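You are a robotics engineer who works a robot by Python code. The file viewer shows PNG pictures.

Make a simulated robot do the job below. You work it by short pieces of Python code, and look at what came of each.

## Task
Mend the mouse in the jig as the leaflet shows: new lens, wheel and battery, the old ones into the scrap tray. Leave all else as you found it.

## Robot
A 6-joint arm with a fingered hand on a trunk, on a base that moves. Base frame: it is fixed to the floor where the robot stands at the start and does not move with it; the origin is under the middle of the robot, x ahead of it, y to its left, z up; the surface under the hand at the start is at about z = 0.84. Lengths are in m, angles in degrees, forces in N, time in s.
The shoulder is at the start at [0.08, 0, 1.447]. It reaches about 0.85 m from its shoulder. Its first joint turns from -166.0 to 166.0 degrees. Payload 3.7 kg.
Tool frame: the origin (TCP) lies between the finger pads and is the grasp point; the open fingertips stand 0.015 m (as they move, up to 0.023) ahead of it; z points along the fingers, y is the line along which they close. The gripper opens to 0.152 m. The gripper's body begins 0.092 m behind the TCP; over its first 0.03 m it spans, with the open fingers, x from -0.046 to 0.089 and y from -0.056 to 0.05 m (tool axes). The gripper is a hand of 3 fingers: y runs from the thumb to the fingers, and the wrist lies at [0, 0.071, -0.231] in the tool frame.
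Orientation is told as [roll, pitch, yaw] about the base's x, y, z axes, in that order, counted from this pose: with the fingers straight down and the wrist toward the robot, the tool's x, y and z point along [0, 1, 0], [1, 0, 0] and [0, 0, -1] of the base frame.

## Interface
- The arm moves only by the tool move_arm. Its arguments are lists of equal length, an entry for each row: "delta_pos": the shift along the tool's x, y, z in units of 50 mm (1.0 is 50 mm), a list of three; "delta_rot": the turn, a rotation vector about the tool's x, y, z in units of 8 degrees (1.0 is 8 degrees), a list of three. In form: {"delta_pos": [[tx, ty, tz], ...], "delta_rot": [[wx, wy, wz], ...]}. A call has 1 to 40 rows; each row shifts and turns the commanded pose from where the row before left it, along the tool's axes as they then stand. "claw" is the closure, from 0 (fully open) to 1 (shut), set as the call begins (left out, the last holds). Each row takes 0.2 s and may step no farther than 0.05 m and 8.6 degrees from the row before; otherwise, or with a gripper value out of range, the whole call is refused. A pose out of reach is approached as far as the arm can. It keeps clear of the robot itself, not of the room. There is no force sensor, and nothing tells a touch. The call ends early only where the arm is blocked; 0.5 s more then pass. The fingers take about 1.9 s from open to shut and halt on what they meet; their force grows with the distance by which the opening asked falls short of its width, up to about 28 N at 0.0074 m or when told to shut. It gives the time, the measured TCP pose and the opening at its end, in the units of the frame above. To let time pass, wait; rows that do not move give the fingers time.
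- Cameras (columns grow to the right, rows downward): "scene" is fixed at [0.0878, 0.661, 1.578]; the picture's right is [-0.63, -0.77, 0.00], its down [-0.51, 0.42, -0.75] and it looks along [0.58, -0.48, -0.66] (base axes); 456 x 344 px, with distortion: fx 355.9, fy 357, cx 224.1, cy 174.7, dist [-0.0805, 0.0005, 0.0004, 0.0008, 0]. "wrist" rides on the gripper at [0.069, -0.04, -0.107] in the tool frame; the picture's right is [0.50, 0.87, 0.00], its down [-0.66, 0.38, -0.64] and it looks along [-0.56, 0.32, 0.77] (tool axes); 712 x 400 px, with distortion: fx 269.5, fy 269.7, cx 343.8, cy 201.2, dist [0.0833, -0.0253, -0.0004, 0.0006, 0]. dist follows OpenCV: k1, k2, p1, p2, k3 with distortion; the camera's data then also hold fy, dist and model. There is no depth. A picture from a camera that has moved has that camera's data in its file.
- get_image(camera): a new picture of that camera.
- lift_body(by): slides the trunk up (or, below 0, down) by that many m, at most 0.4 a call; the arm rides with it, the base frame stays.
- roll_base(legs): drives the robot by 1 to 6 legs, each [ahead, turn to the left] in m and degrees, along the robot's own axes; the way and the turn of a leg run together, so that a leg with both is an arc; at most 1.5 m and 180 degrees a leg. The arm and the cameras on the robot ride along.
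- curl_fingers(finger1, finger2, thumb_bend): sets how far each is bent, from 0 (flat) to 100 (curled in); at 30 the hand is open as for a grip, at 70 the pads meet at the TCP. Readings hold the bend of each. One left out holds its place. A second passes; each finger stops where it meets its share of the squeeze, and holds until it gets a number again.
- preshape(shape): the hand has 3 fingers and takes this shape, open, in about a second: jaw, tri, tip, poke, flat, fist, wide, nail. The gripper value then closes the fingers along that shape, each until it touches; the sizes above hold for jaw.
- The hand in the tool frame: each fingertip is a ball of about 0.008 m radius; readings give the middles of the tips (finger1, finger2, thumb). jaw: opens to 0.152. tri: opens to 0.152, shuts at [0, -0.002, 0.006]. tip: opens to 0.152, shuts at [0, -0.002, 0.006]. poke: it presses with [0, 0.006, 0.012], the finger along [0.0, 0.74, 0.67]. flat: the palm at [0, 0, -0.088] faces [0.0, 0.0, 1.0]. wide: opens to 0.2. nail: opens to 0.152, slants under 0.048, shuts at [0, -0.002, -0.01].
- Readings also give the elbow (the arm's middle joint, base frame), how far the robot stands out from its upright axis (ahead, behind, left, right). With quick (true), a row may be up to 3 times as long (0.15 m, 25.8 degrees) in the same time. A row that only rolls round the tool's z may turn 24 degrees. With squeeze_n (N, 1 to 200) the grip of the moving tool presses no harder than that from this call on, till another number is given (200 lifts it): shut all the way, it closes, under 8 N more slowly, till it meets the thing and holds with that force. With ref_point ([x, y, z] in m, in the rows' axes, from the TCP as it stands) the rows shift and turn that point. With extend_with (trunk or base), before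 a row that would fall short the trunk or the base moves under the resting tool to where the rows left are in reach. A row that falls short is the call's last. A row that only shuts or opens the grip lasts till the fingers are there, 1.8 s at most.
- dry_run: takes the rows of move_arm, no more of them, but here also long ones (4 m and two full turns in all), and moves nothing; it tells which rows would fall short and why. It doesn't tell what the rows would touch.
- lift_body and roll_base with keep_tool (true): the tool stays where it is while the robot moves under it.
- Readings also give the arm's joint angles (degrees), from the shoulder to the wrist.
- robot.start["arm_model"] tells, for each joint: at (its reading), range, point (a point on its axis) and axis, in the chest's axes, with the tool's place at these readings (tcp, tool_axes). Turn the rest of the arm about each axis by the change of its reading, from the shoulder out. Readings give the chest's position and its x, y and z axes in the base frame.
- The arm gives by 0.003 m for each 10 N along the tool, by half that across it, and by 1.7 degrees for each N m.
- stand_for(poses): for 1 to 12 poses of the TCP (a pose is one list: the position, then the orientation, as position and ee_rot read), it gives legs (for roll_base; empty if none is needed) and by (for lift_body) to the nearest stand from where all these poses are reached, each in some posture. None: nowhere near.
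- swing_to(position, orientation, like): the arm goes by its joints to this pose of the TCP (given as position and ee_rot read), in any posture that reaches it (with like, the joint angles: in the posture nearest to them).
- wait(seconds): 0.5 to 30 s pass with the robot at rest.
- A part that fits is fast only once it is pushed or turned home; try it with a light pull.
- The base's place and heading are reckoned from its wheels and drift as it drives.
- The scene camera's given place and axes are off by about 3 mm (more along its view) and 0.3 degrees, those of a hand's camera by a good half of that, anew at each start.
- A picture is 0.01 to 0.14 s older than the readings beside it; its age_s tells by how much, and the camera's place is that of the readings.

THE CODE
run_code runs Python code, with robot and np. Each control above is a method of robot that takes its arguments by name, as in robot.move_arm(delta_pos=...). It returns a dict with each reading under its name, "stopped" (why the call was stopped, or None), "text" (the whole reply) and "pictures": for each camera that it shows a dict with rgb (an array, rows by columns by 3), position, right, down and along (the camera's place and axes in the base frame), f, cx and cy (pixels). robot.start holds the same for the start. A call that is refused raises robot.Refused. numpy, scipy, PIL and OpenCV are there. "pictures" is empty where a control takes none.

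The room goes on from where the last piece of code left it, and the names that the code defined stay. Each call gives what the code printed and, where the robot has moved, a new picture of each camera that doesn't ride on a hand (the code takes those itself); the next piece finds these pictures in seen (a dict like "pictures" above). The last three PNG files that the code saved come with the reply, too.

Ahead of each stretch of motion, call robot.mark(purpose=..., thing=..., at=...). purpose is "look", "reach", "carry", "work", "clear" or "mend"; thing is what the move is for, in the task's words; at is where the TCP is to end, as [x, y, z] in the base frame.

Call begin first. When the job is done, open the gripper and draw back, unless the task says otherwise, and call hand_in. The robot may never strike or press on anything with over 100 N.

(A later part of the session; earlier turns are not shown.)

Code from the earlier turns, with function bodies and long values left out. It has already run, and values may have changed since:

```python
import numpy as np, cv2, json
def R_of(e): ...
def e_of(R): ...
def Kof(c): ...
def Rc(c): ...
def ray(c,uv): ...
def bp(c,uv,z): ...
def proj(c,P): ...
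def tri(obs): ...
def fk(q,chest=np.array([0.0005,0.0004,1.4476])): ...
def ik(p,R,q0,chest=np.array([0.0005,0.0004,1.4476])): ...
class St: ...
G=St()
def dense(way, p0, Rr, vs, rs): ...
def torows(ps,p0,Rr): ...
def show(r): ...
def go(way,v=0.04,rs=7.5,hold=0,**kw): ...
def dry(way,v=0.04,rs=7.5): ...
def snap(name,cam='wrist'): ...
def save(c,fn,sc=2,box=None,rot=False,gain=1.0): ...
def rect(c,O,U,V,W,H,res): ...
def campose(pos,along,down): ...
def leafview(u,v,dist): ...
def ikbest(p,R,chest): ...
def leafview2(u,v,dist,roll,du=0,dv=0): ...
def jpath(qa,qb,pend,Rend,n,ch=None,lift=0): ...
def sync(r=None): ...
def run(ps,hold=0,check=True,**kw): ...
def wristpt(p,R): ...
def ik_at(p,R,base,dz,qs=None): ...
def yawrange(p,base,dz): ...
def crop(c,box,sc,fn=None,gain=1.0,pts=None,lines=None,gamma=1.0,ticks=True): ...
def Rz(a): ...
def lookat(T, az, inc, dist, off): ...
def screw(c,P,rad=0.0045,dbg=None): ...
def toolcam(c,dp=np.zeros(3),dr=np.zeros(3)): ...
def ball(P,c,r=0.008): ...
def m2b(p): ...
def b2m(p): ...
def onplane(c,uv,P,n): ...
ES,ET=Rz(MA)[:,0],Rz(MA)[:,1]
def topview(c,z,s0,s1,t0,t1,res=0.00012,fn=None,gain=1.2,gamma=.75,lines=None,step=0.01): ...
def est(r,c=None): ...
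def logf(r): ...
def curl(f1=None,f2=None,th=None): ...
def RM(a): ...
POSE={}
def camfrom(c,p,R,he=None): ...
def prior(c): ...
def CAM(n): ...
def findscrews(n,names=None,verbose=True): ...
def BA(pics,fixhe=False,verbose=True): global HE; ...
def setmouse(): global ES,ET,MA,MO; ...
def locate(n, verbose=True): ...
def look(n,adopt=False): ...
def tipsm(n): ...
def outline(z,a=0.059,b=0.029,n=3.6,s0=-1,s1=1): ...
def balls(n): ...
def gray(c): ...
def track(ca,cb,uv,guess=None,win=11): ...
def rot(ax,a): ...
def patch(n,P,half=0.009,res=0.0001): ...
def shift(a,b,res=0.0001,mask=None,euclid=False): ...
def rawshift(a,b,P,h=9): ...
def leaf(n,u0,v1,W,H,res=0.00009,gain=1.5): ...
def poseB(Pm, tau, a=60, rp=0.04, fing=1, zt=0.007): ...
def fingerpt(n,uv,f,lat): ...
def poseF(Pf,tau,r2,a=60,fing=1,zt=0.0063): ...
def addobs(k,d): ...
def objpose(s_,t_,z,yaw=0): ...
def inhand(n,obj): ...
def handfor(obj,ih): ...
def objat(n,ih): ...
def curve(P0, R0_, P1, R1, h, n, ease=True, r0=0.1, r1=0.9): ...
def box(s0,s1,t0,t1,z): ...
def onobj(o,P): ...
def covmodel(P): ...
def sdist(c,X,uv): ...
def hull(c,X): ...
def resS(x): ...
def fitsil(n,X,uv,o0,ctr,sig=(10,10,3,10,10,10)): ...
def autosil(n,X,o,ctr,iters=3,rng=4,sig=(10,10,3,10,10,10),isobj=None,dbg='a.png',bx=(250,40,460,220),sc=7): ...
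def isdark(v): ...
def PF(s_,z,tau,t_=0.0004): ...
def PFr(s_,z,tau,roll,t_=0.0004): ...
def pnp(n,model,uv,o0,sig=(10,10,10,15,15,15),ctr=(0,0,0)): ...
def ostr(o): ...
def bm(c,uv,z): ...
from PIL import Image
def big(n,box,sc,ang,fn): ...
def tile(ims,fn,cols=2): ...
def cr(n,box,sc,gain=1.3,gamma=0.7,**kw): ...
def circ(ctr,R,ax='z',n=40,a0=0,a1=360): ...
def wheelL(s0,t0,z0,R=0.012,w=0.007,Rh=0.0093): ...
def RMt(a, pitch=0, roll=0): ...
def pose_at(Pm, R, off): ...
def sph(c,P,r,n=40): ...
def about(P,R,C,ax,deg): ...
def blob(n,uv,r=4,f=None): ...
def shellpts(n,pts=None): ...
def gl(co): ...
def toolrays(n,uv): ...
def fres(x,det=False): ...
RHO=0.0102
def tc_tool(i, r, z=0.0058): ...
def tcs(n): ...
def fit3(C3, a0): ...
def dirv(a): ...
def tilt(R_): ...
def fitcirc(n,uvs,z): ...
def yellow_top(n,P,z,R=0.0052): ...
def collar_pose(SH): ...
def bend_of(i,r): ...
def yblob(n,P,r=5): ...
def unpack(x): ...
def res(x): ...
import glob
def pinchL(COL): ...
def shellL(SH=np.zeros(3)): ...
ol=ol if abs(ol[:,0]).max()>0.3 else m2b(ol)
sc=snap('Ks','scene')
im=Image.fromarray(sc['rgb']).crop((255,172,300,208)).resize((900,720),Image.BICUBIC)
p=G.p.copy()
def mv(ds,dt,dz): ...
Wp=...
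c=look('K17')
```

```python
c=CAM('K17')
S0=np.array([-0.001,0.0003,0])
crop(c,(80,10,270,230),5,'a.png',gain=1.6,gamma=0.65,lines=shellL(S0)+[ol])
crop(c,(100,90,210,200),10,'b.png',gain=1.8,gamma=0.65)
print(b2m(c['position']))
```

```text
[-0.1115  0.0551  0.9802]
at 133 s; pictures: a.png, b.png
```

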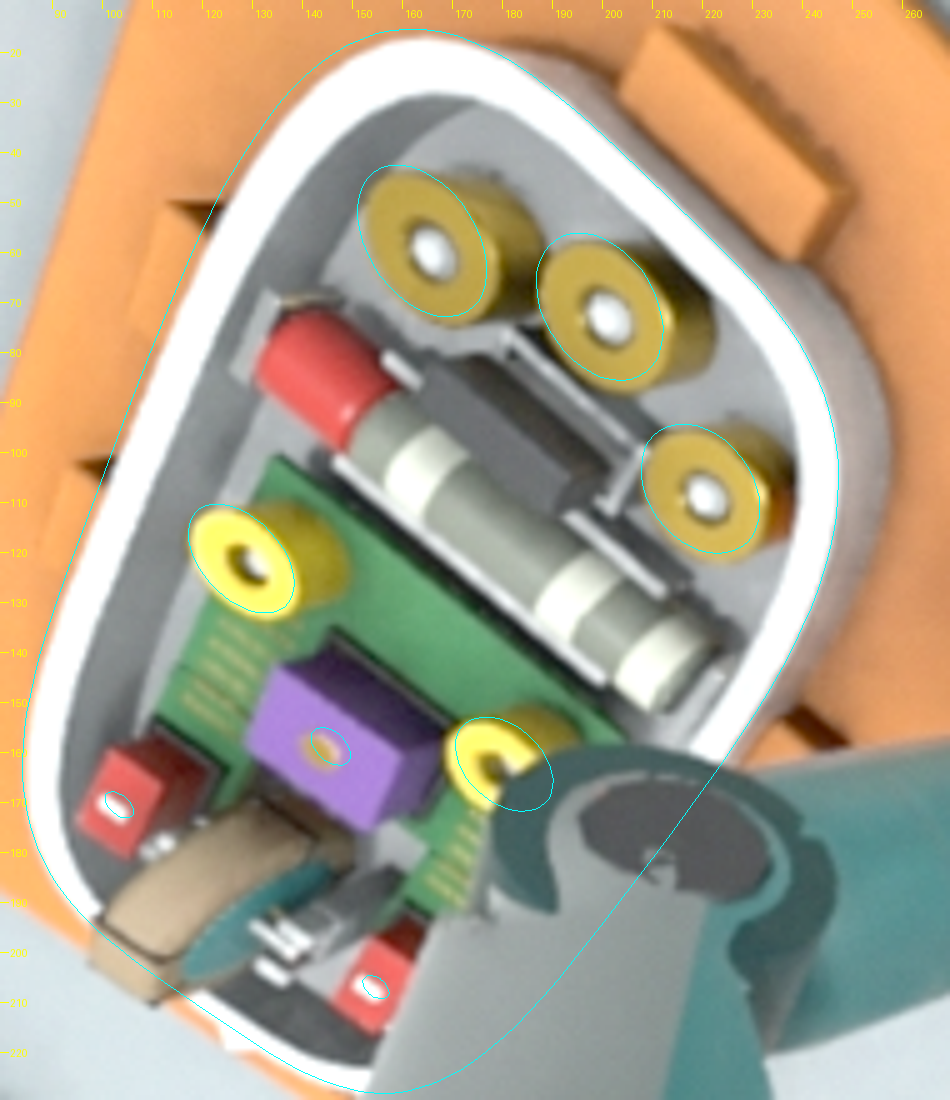

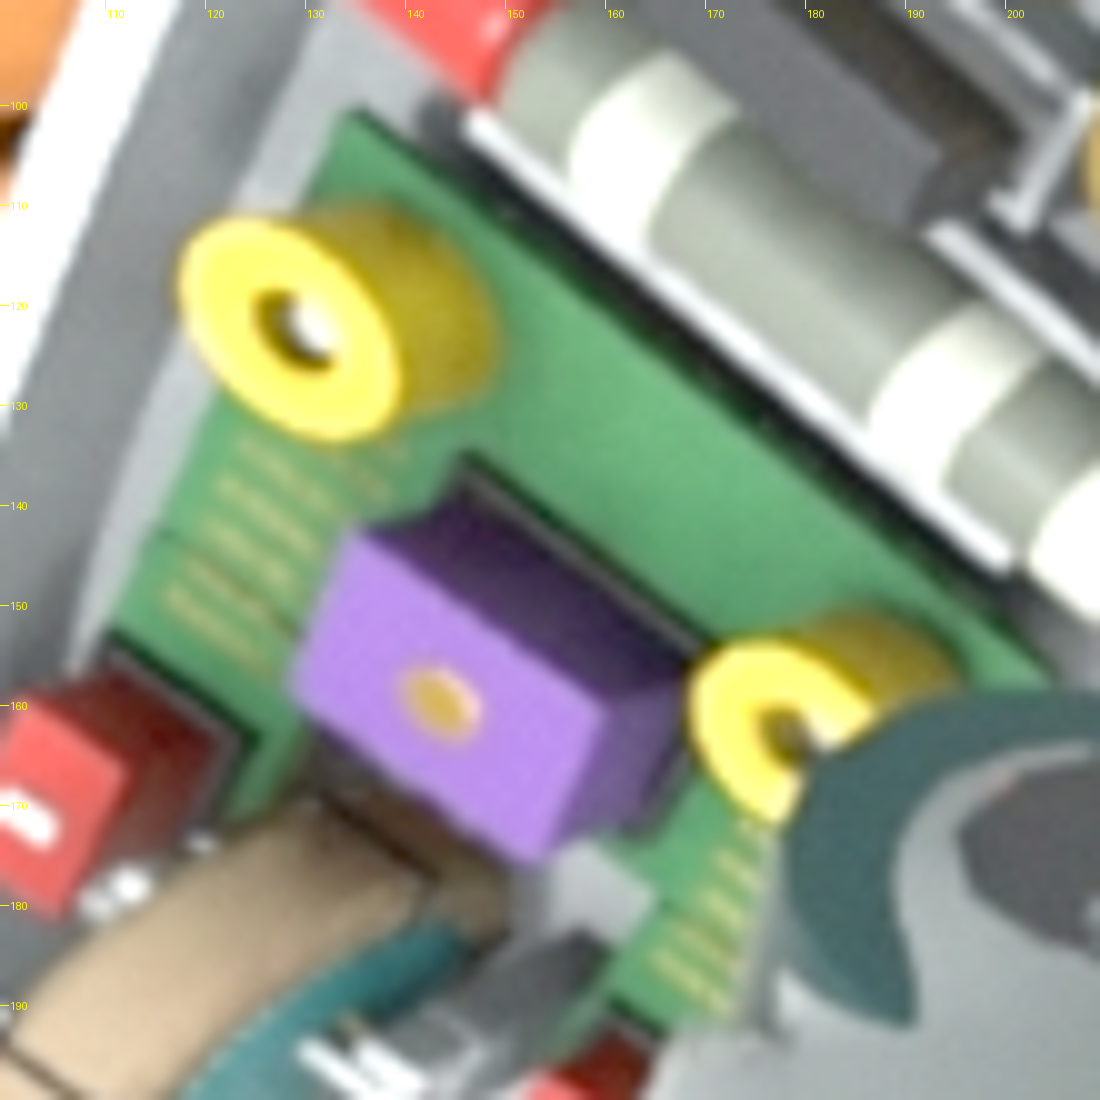

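```python
G.p,G.R=POSE['K17'][0].copy(),POSE['K17'][1].copy()
for a_ in (60,90,95,120,150):
    print(a_,end=' '); r_=robot.stand_for(poses=[[*map(float,m2b([-0.062,0.309,0.844])),*map(float,e_of(RM(a_)))]]); print(r_.get('legs'),r_.get('by'))
Pl=m2b([-0.062,0.309,0.885]); Rl=RM(95)
Wp=curve(G.p,G.R,Pl,Rl,(0.025,0.005),8)
dry(Wp+[(Pl+[0,0,-0.043],Rl)])
```

```text
60 [[0.0, 26.6], [0.1677, 0.0], [0.0, -26.6]] 0.0
90 [[0.075, 0.0]] 0.0
95 [[0.075, 0.0]] 0.0
120 [] 0.0
150 [] 0.0
12 would fall short: row 10 (row 10: joint 5 at its end (1 is at the shoulder); short by 0.01 m and 1.0 degrees; another posture of the arm reaches the last pose; with extend_with the robot looks for a place from which the rows are in reach)
fingertips at the last pose, as now bent (base frame): [[0.44, 0.364, 0.835], [0.46, 0.369, 0.835], [0.456, 0.345, 0.835]]
at 133 s; pictures: scene
```

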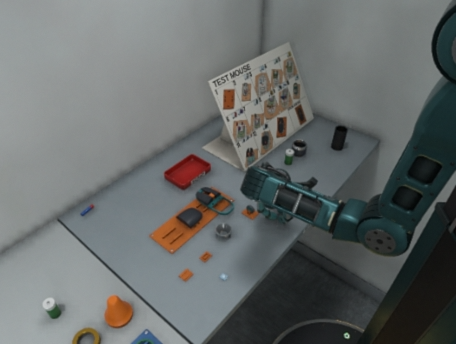

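```python
Pl=m2b([-0.062,0.309,0.880]); Rl=RM(125)
Wp=curve(G.p,G.R,Pl,Rl,(0.025,0.008),8)
dry(Wp+[(Pl+[0,0,-0.040],Rl)])
robot.mark(purpose='reach',thing='new lens',at=[float(x) for x in m2b([-0.062,0.309,0.8435])])
r=run(Wp,claw=0.45)
r=robot.preshape(shape='nail'); G.last=r
c=look('N0'); save(c,'a.png')
topview(c,0.8435,-0.09,-0.03,0.28,0.34,res=0.00006,fn='b.png',gain=1.2,gamma=0.9)
```

```text
11 every row is in reach
fingertips at the last pose, as now bent (base frame): [[0.44, 0.357, 0.833], [0.455, 0.372, 0.833], [0.463, 0.349, 0.833]]
t 135.0 pos [0.4512, 0.3601, 0.878] rot [-0.1, 0.2, 135.7] w 0.0825 q [1.2, 1.2, 0.0, 96.7, -40.7, -98.2, -92.3] chest 1.4475 stopped None
  err mm [-0.9 -0.  -2. ] deg [-0.07 -0.21  0.31] tips [[0.0432, 0.0252, 0.0068], [-0.0428, 0.026, 0.0066], [0.0003, -0.0501, 0.0062]] bend [48.0, 48.0, 49.0]
N0 {}
 located N0 corr [0. 0. 0. 0. 0. 0.] cost 0.0 mouse frame [-0.0639  0.3077  0.8771] rot [ -0.28   0.17 125.12] off G [-1.6 -1.6 -2.9]
at 136 s; pictures: scene, a.png, b.png
```

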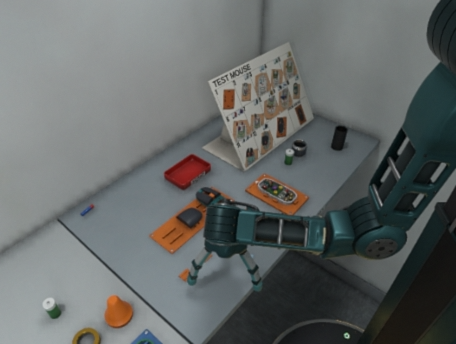

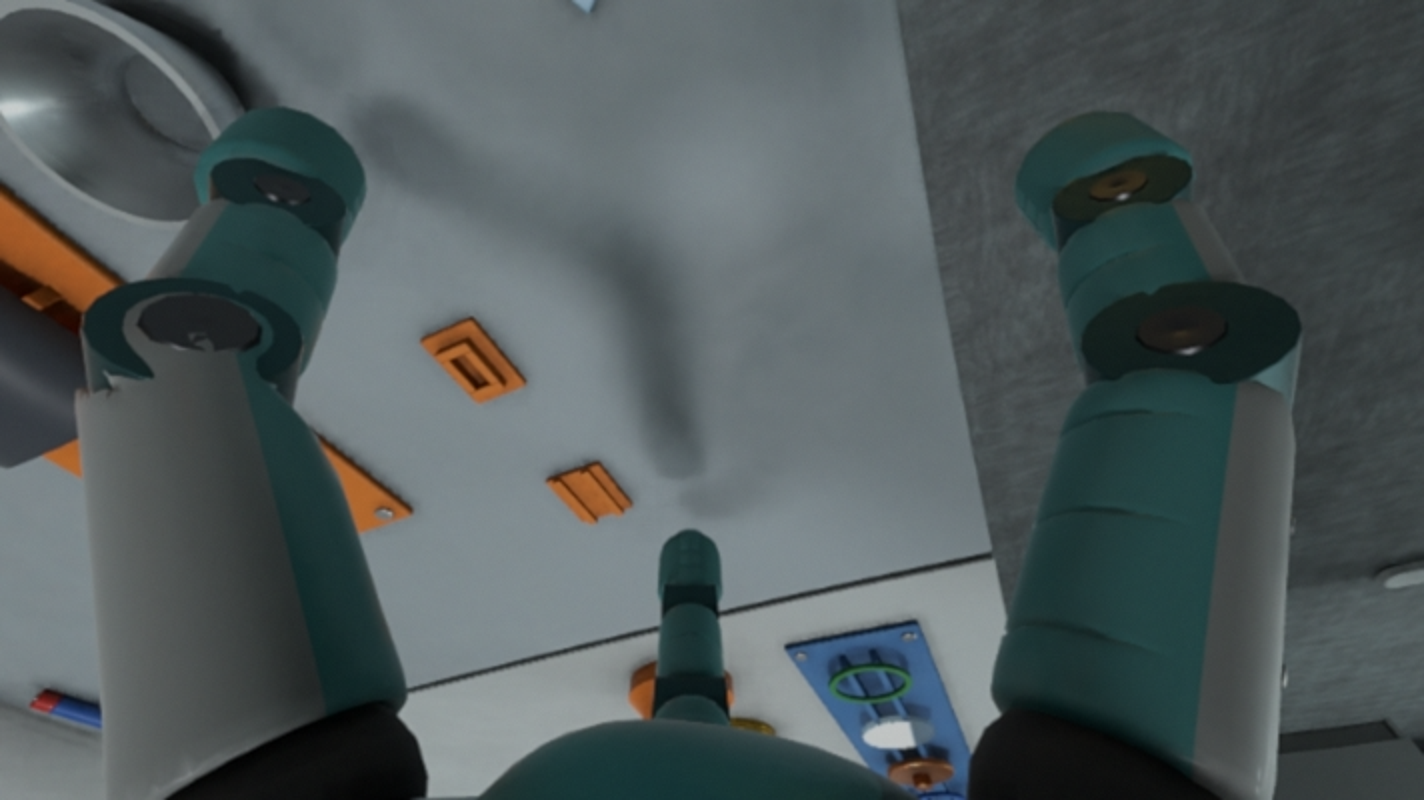

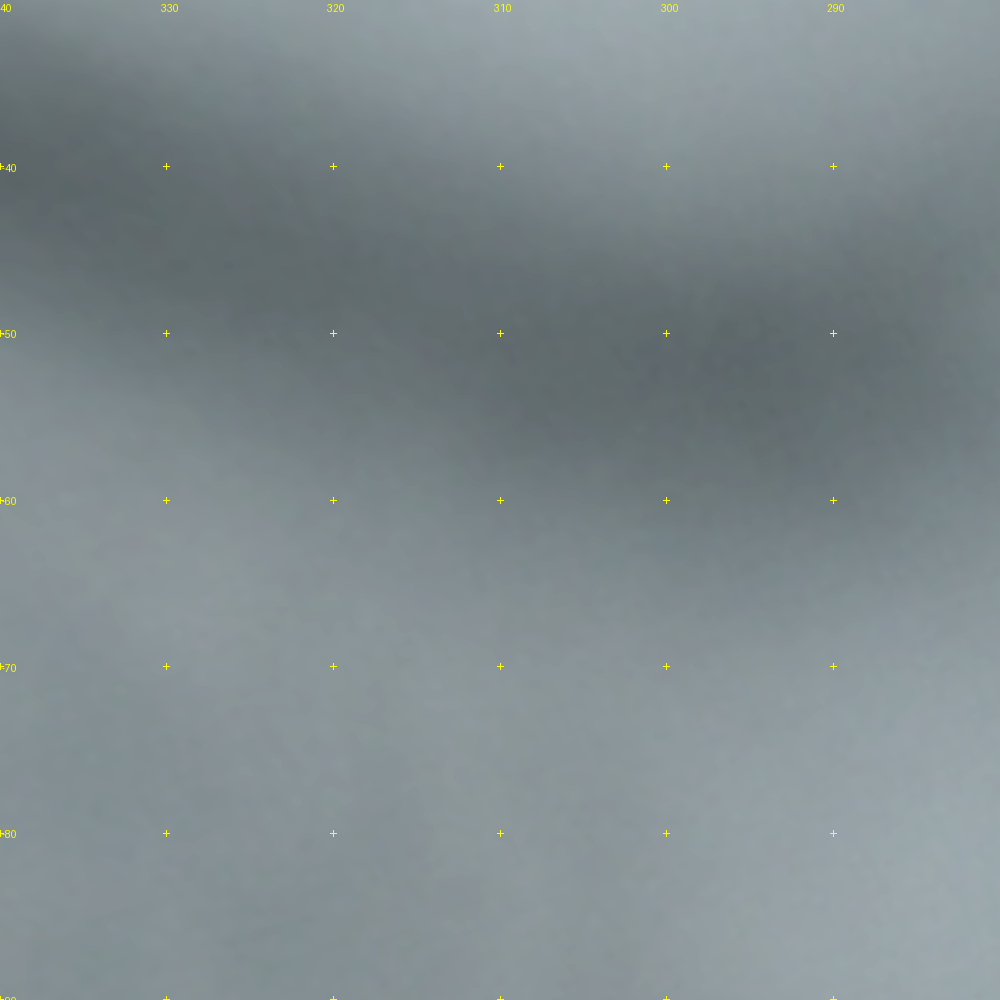

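```python
print(bm(CAM('N0'),(294,6),0.843), bm(CAM('G0'),(566,215.5),0.843), bm(CAM('K0'),(696,352),0.843))
for n,uv in [('N0',(237,181)),('N0',(295,246))]: print(bm(CAM(n),uv,0.846))
sc=seen['scene']; 
tile([cr('G0',(545,195,590,235),12,gain=1.1,gamma=0.9),cr('N0',(270,0,315,40),12,gain=1.1,gamma=0.9),cr('N0',(205,150,270,210),9),cr('N0',(262,220,327,280),9)],'a.png')
```

```text
[-0.0722  0.2389  0.843 ] [-0.0616  0.3127  0.843 ] [-0.0607  0.312   0.843 ]
[0.0056 0.2982 0.846 ]
[0.0055 0.3659 0.846 ]
at 136 s; pictures: a.png
```

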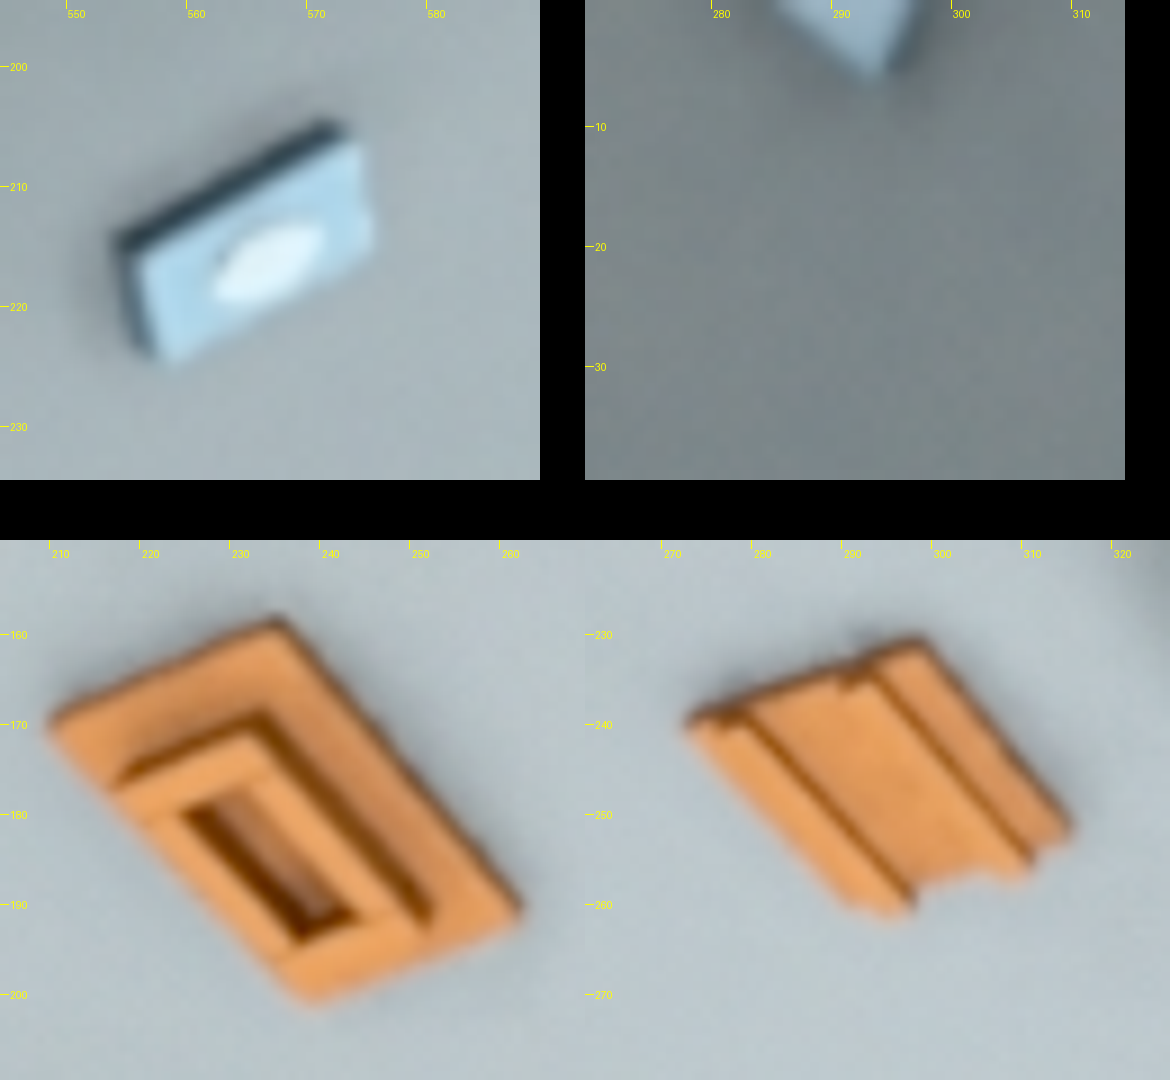

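```python
fs=sorted(glob.glob('pics/*_scene.png')); print(fs[-5:])
ims=[]
for f in [fs[-5],fs[-4],fs[-3],fs[-1]]:
    im=Image.open(f).convert('RGB').crop((165,205,290,305)).resize((625,500),Image.BICUBIC); ims.append((np.clip(np.array(im)/255*1.4,0,1)**0.9*255).astype('uint8'))
tile(ims,'a.png',2)
for w in Wp: print(b2m(w[0]), e_of(w[1]))
save(CAM('K17'),'b.png')
```

```text
['pics/355_scene.png', 'pics/356_scene.png', 'pics/360_scene.png', 'pics/367_scene.png', 'pics/373_scene.png']
[-0.0571  0.0898  0.8712] [  4.8008  13.4158 113.8319]
[-0.0577  0.1157  0.8773] [  4.3673  11.1452 117.2899]
[-0.0585  0.1524  0.8815] [  3.7991   8.9043 120.7412]
[-0.0594  0.1945  0.8839] [  3.0991   6.7012 124.1964]
[-0.0604  0.2365  0.8847] [  2.2698   4.5439 127.6653]
[-0.0612  0.2732  0.8842] [  1.3132   2.4408 131.1572]
[-0.0618  0.2992  0.8826] [  0.2313   0.3999 134.6806]
[-0.062  0.309  0.88 ] [  0.       0.     135.3898]
at 136 s; pictures: a.png, b.png
```

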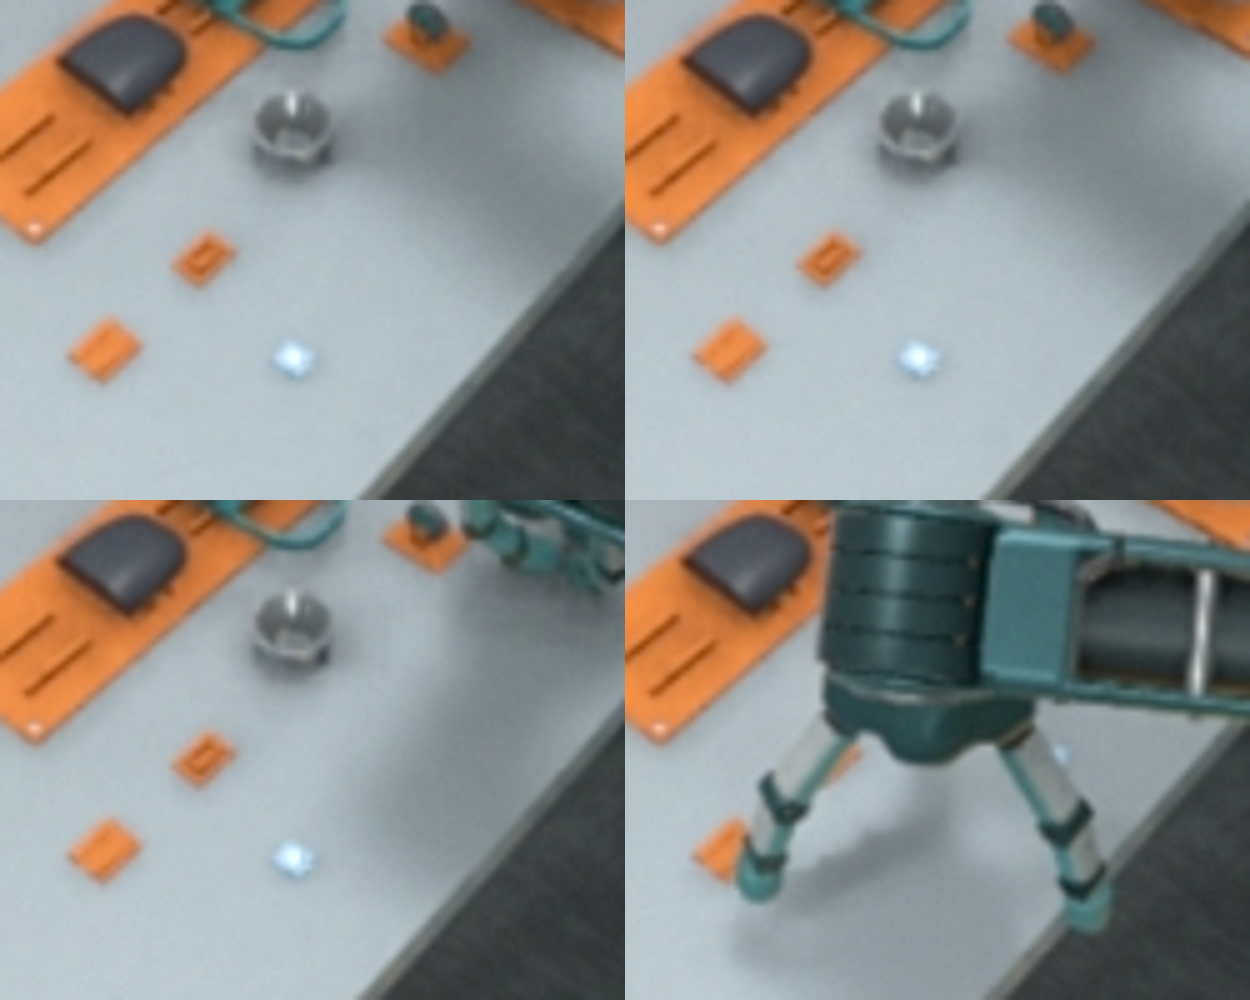

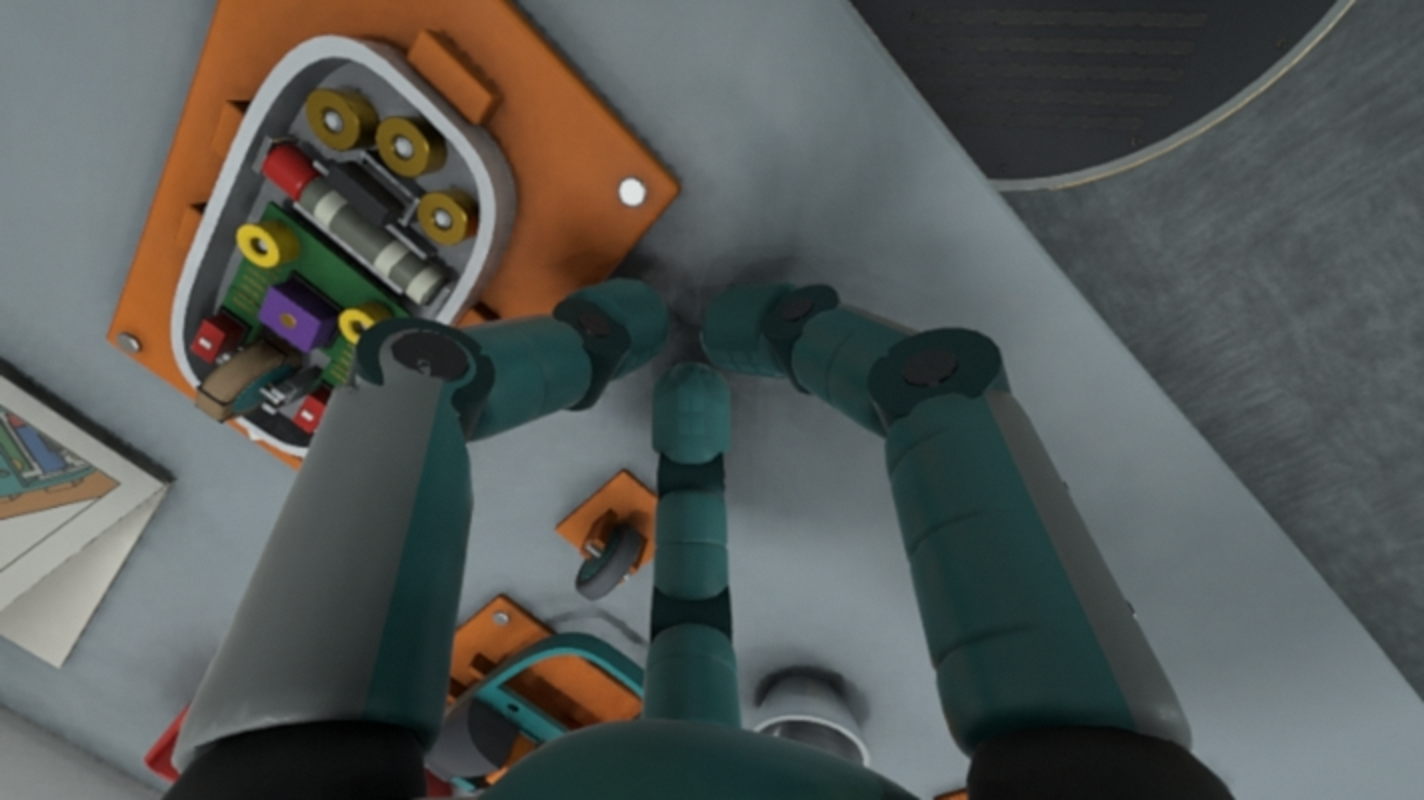

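```python
c=CAM('N0')
A=bm(c,(293.3,6.3),0.8435);B=bm(c,(285.3,0),0.8435);C_=bm(c,(297,0),0.8435)
print(A,B,C_,np.degrees(np.arctan2(*(B-A)[1::-1])),np.degrees(np.arctan2(*(C_-A)[1::-1])))
ctr=A+0.008*(B-A)/np.linalg.norm(B-A)+0.008*(C_-A)/np.linalg.norm(C_-A); print(ctr)
G.p,G.R=POSE['N0'][0].copy(),POSE['N0'][1].copy()
for a_ in (100,110,120,130,140,150,160): 
    print(a_,end=' '); dry([(m2b([ctr[0],ctr[1],0.87]),RM(a_)),(m2b([ctr[0],ctr[1],0.838]),RM(a_))])
cg=CAM('G0'); Q=np.array([bm(cg,u,0.8435) for u in [(555.5,217),(574.5,206.5),(576,215.5),(558.5,225)]]); print(Q, np.linalg.norm(Q-np.roll(Q,1,0),axis=1))
```

```text
[-0.0719  0.2388  0.8435] [-0.0701  0.2358  0.8435] [-0.0744  0.2377  0.8435] -58.22402573291708 -156.14310973228075
[-0.075   0.2288  0.8435]
100 5 every row is in reach
fingertips at the last pose, as now bent (base frame): [[0.373, 0.295, 0.834], [0.508, 0.345, 0.834], [0.484, 0.201, 0.834]]
110 4 every row is in reach
fingertips at the last pose, as now bent (base frame): [[0.372, 0.281, 0.835], [0.496, 0.354, 0.834], [0.498, 0.208, 0.834]]
120 4 every row is in reach
fingertips at the last pose, as now bent (base frame): [[0.373, 0.266, 0.835], [0.483, 0.36, 0.834], [0.51, 0.216, 0.834]]
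130 4 every row is in reach
fingertips at the last pose, as now bent (base frame): [[0.377, 0.252, 0.835], [0.468, 0.363, 0.834], [0.52, 0.227, 0.834]]
140 4 every row is in reach
fingertips at the last pose, as now bent (base frame): [[0.383, 0.239, 0.835], [0.454, 0.364, 0.834], [0.529, 0.239, 0.834]]
150 5 every row is in reach
fingertips at the last pose, as now bent (base frame): [[0.391, 0.227, 0.835], [0.44, 0.363, 0.834], [0.535, 0.253, 0.834]]
160 6 every row is in reach
fingertips at the last pose, as now bent (base frame): [[0.401, 0.217, 0.834], [0.426, 0.359, 0.834], [0.539, 0.267, 0.834]]
[[-0.0522  0.307   0.8435]
 [-0.0683  0.3055  0.8435]
 [-0.0699  0.3186  0.8435]
 [-0.0546  0.3199  0.8435]] [0.0131 0.0162 0.0131 0.0154]
at 136 s; pictures: scene
```

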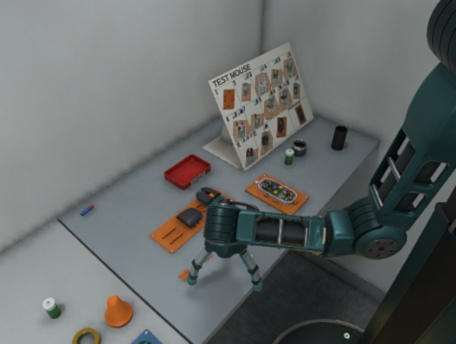

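```python
robot.mark(purpose='reach',thing='new lens',at=[float(x) for x in m2b([-0.075,0.229,0.8435])])
Rl=RM(118)
Wp=[(m2b([-0.068,0.303,0.880]),RM(124)),(m2b([-0.073,0.288,0.881]),RM(123)),(m2b([-0.075,0.265,0.880]),RM(121.5)),(m2b([-0.075,0.244,0.876]),RM(120)),(m2b([-0.075,0.232,0.870]),Rl),(m2b([-0.075,0.229,0.864]),Rl),(m2b([-0.075,0.229,0.861]),Rl)]
r=run(Wp,claw=0.78,squeeze_n=5,hold=3)
c=look('N1'); save(c,'a.png'); print(tcs('N1'))
topview(c,0.8435,-0.10,-0.05,0.205,0.255,res=0.00005,fn='b.png',gain=1.2,gamma=0.9)
crop(c,(250,90,440,260),6,'c.png',gain=1.2,gamma=0.8)
```

```text
t 138.6 pos [0.454, 0.281, 0.8631] rot [0.2, -0.4, 128.2] w 0.0352 q [13.6, -5.6, 0.0, 101.1, -39.8, -93.4, -94.7] chest 1.4475 stopped None
  err mm [0.3 1.9 2.1] deg [ 0.19  0.4  -0.19] tips [[0.0213, 0.0115, -0.0104], [-0.0207, 0.0118, -0.0099], [-0.0007, -0.0284, -0.0096]] bend [67.0, 67.0, 50.0]
N1 {}
 located N1 corr [0. 0. 0. 0. 0. 0.] cost 0.0 mouse frame [-0.0747  0.2306  0.8629] rot [  0.11  -0.31 117.77] off G [-0.   1.6  1.9]
[[-0.1008  0.2309  0.8728]
 [-0.0608  0.2523  0.8722]
 [-0.0599  0.204   0.8724]]
at 139 s; pictures: scene, a.png, b.png, c.png
```

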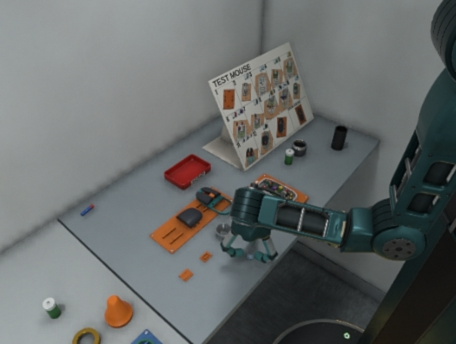

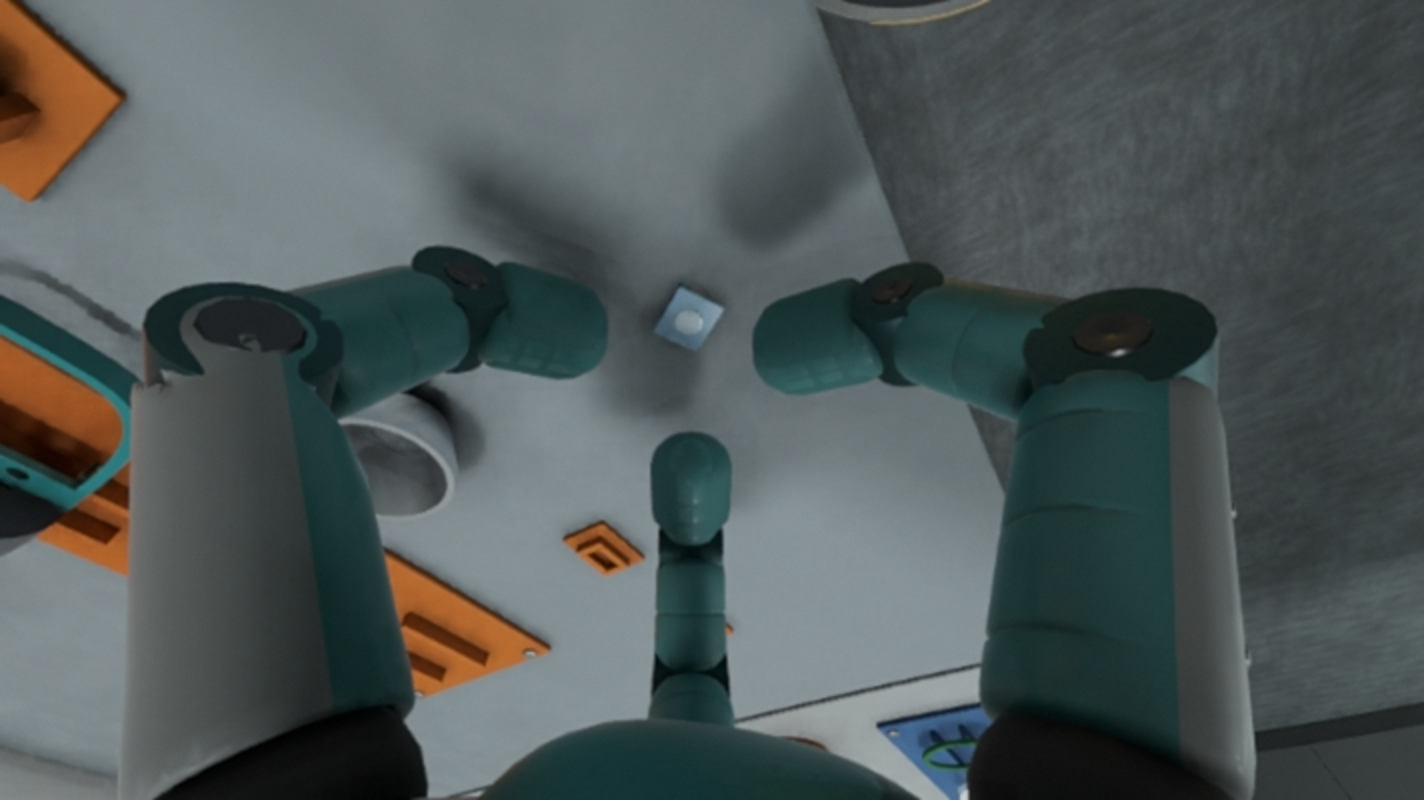

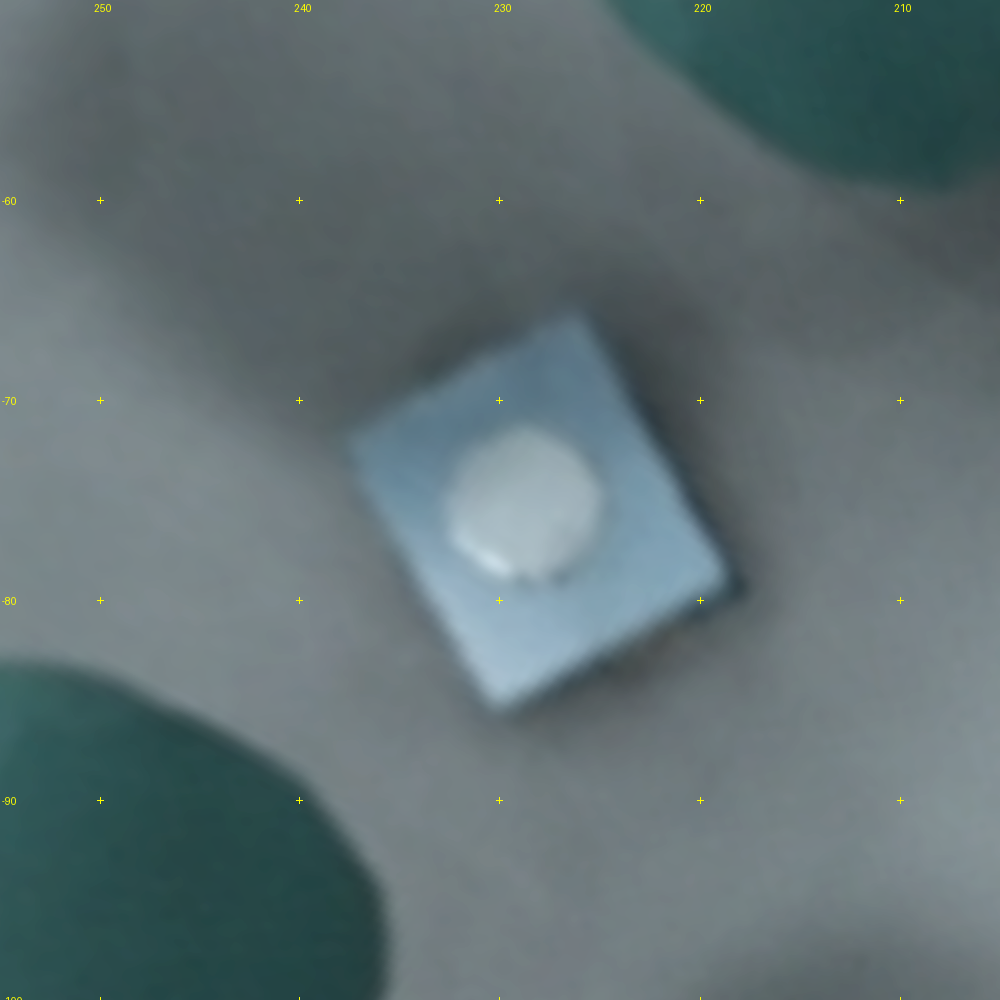

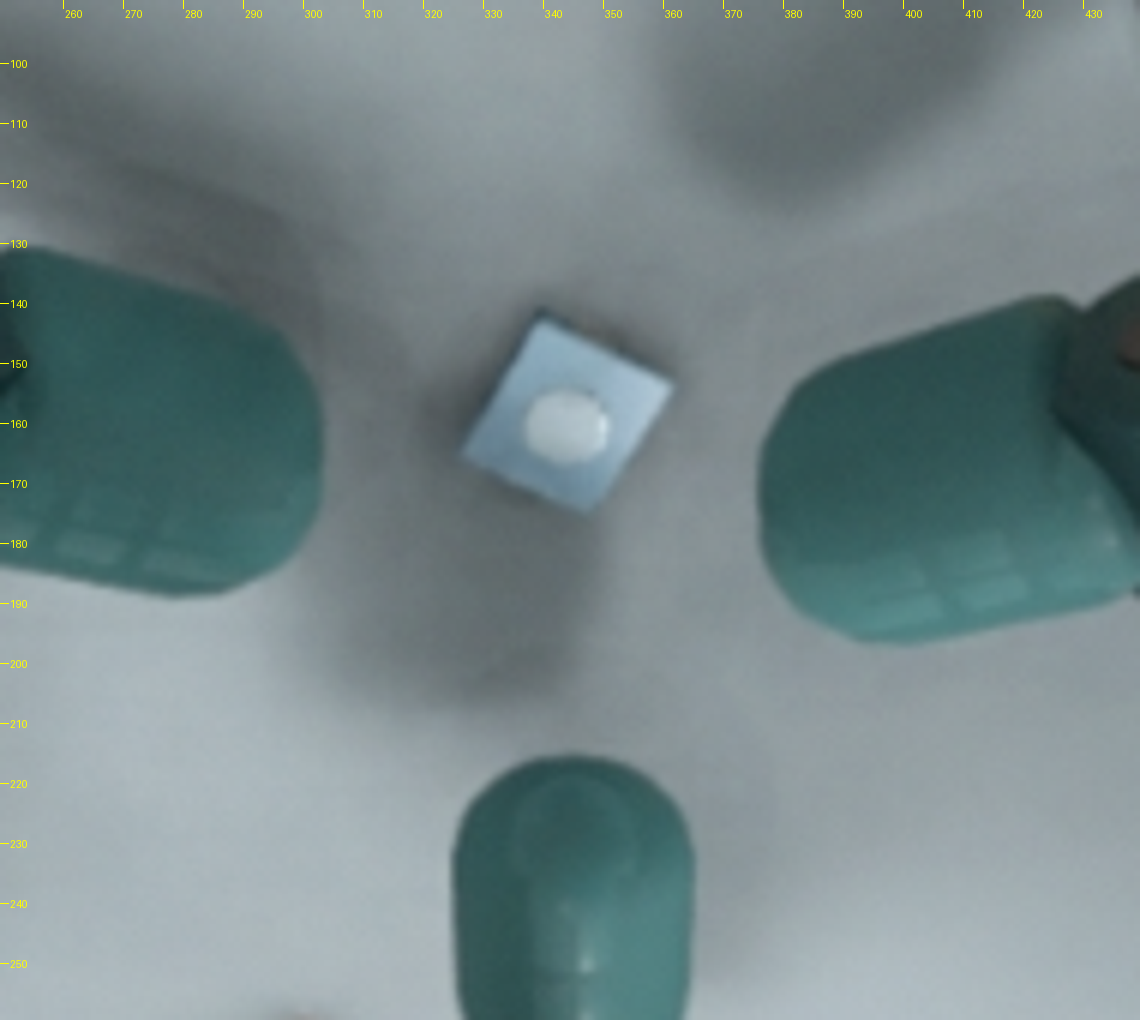

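```python
G.p,G.R=POSE['N1'][0].copy(),POSE['N1'][1].copy()
Rl=RM(119)
Pt=m2b([-0.0760,0.2292,0.8425])
r=run([(Pt+[0,0,0.011],Rl),(Pt+[0,0,0.004],Rl),(Pt,Rl)],hold=2)
c=look('N2'); print(tcs('N2'))
crop(c,(270,110,430,260),7,'c.png',gain=1.6,gamma=0.7)
```

```text
t 139.8 pos [0.4534, 0.2794, 0.8422] rot [0.1, 0.1, 129.6] w 0.0331 q [13.5, -6.0, 0.0, 96.8, -40.2, -89.0, -92.6] chest 1.4475 stopped None
  err mm [ 0.7  0.3 -0.3] deg [-0.14  0.01  0.21] tips [[0.0217, 0.0129, -0.0096], [-0.0207, 0.0118, -0.0099], [-0.0005, -0.0249, -0.01]] bend [66.0, 67.0, 53.0]
N2 {}
 located N2 corr [0. 0. 0. 0. 0. 0.] cost 0.0 mouse frame [-0.0754  0.2291  0.8414] rot [  0.06   0.14 119.22] off G [ 0.7 -0.  -1.1]
[[-0.1025  0.2298  0.8503]
 [-0.0621  0.2512  0.8506]
 [-0.0618  0.2058  0.8515]]
at 140 s; pictures: scene, c.png
```

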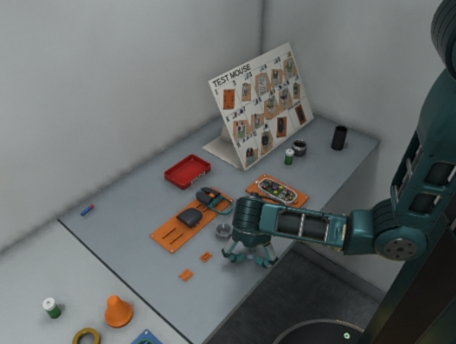

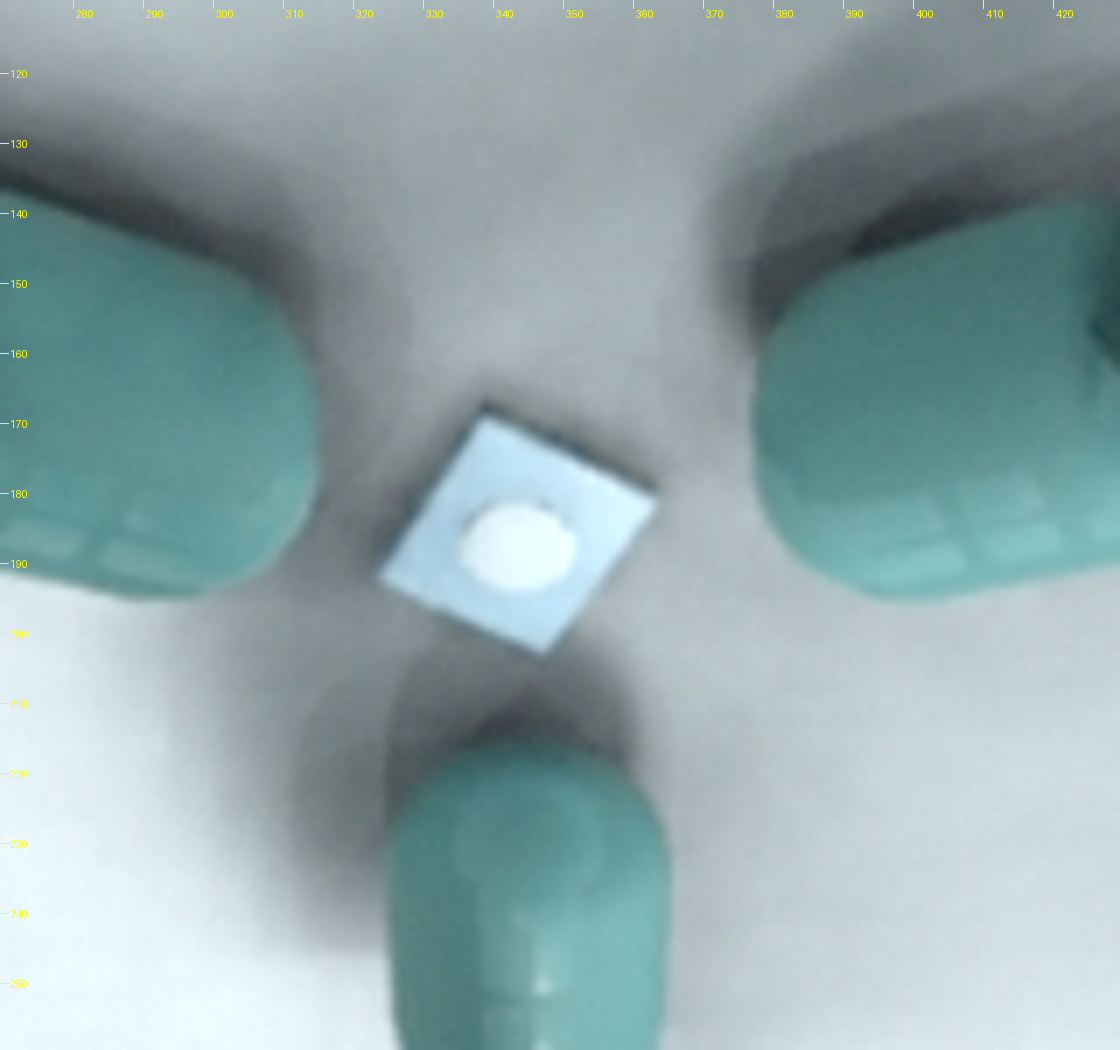

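```python
LC1=[(339.5,142.8),(361.5,153.5),(347.3,175),(326.3,165)]; LC2=[(338.8,168.5),(363.5,181),(347.3,203.2),(323.4,192.2)]
for u1,u2 in zip(LC1,LC2): 
    q=tri([(CAM('N1'),u1),(CAM('N2'),u2)]); print(b2m(q[0] if isinstance(q,tuple) else q))
r=run([(G.p+[0,0,-0.0025],G.R)],hold=2)
c=look('N3'); print(tcs('N3'))
tile([cr(n,(290,120,420,240),5,gain=1.6) for n in ('N2','N3')],'a.png')
```

```text
[-0.0783  0.219   0.842 ]
[-0.0855  0.2292  0.8449]
[-0.073   0.2354  0.8471]
[-0.0668  0.224   0.8469]
t 140.4 pos [0.4548, 0.2803, 0.8405] rot [0.1, 0.1, 129.6] w 0.0331 q [13.4, -5.8, 0.0, 96.1, -40.2, -88.7, -92.2] chest 1.4475 stopped None
  err mm [2.1 1.2 0.5] deg [-0.14  0.01  0.21] tips [[0.0217, 0.0129, -0.0096], [-0.0207, 0.0118, -0.0099], [-0.0005, -0.0249, -0.01]] bend [66.0, 67.0, 53.0]
N3 {}
 located N3 corr [0. 0. 0. 0. 0. 0.] cost 0.0 mouse frame [-0.075   0.2297  0.84  ] rot [  0.08   0.17 119.19] off G [0.9 0.7 0. ]
[[-0.1022  0.2304  0.849 ]
 [-0.0617  0.2518  0.8492]
 [-0.0614  0.2064  0.8502]]
at 140 s; pictures: scene, a.png
```

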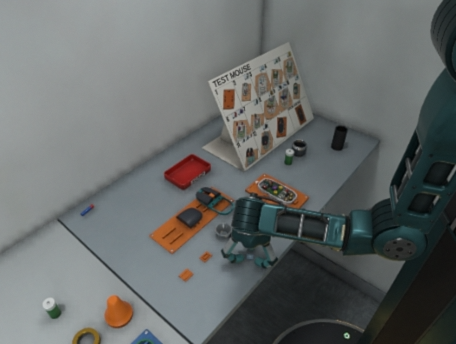

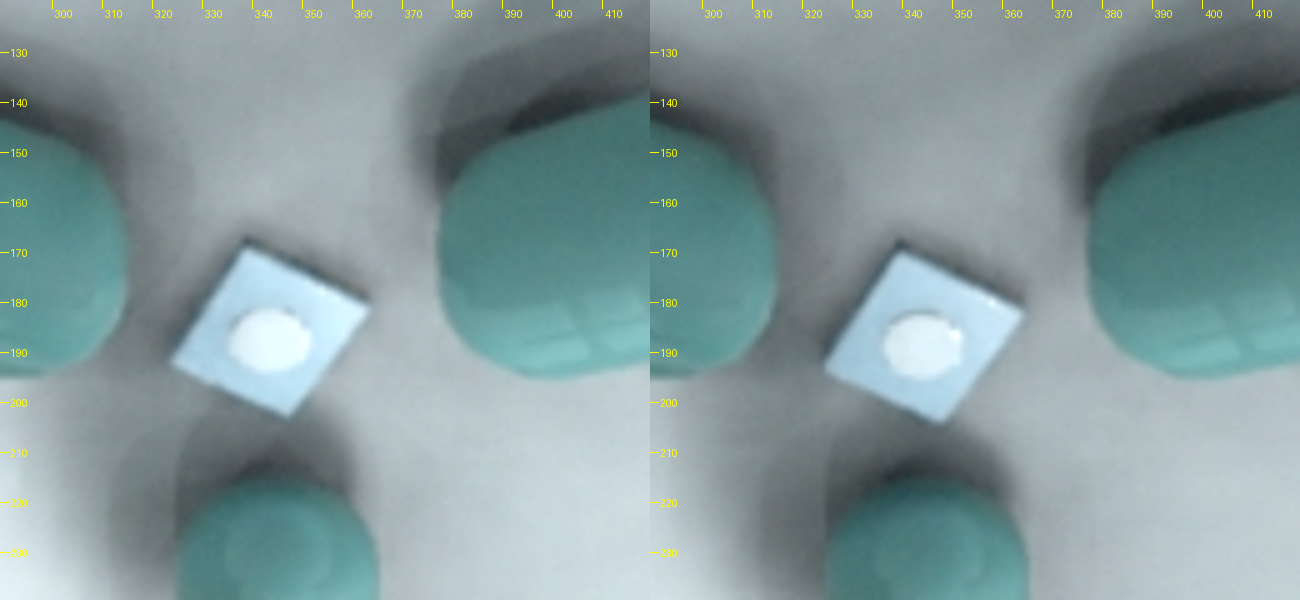

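```python
r=run([(G.p,G.R)],claw=1.0,squeeze_n=5)
c=look('N4'); print(tcs('N4'))
tile([cr(n,(290,120,420,240),5,gain=1.6) for n in ('N3','N4')],'a.png')
```

```text
t 141.8 pos [0.4549, 0.2803, 0.8405] rot [0.1, 0.1, 129.6] w 0.0126 q [13.4, -5.8, 0.0, 96.1, -40.2, -88.7, -92.2] chest 1.4475 stopped None
  err mm [2.2 1.2 0.5] deg [-0.14  0.01  0.21] tips [[0.0121, 0.0065, -0.0084], [-0.0122, 0.0066, -0.0092], [0.0009, -0.0172, -0.0094]] bend [72.0, 73.0, 58.0]
N4 {}
 located N4 corr [0. 0. 0. 0. 0. 0.] cost 0.0 mouse frame [-0.0749  0.2297  0.84  ] rot [  0.08   0.17 119.19] off G [ 1.   0.7 -0. ]
[[-0.0906  0.2295  0.8477]
 [-0.0665  0.2431  0.8485]
 [-0.0663  0.2125  0.8496]]
at 142 s; pictures: scene, a.png
```

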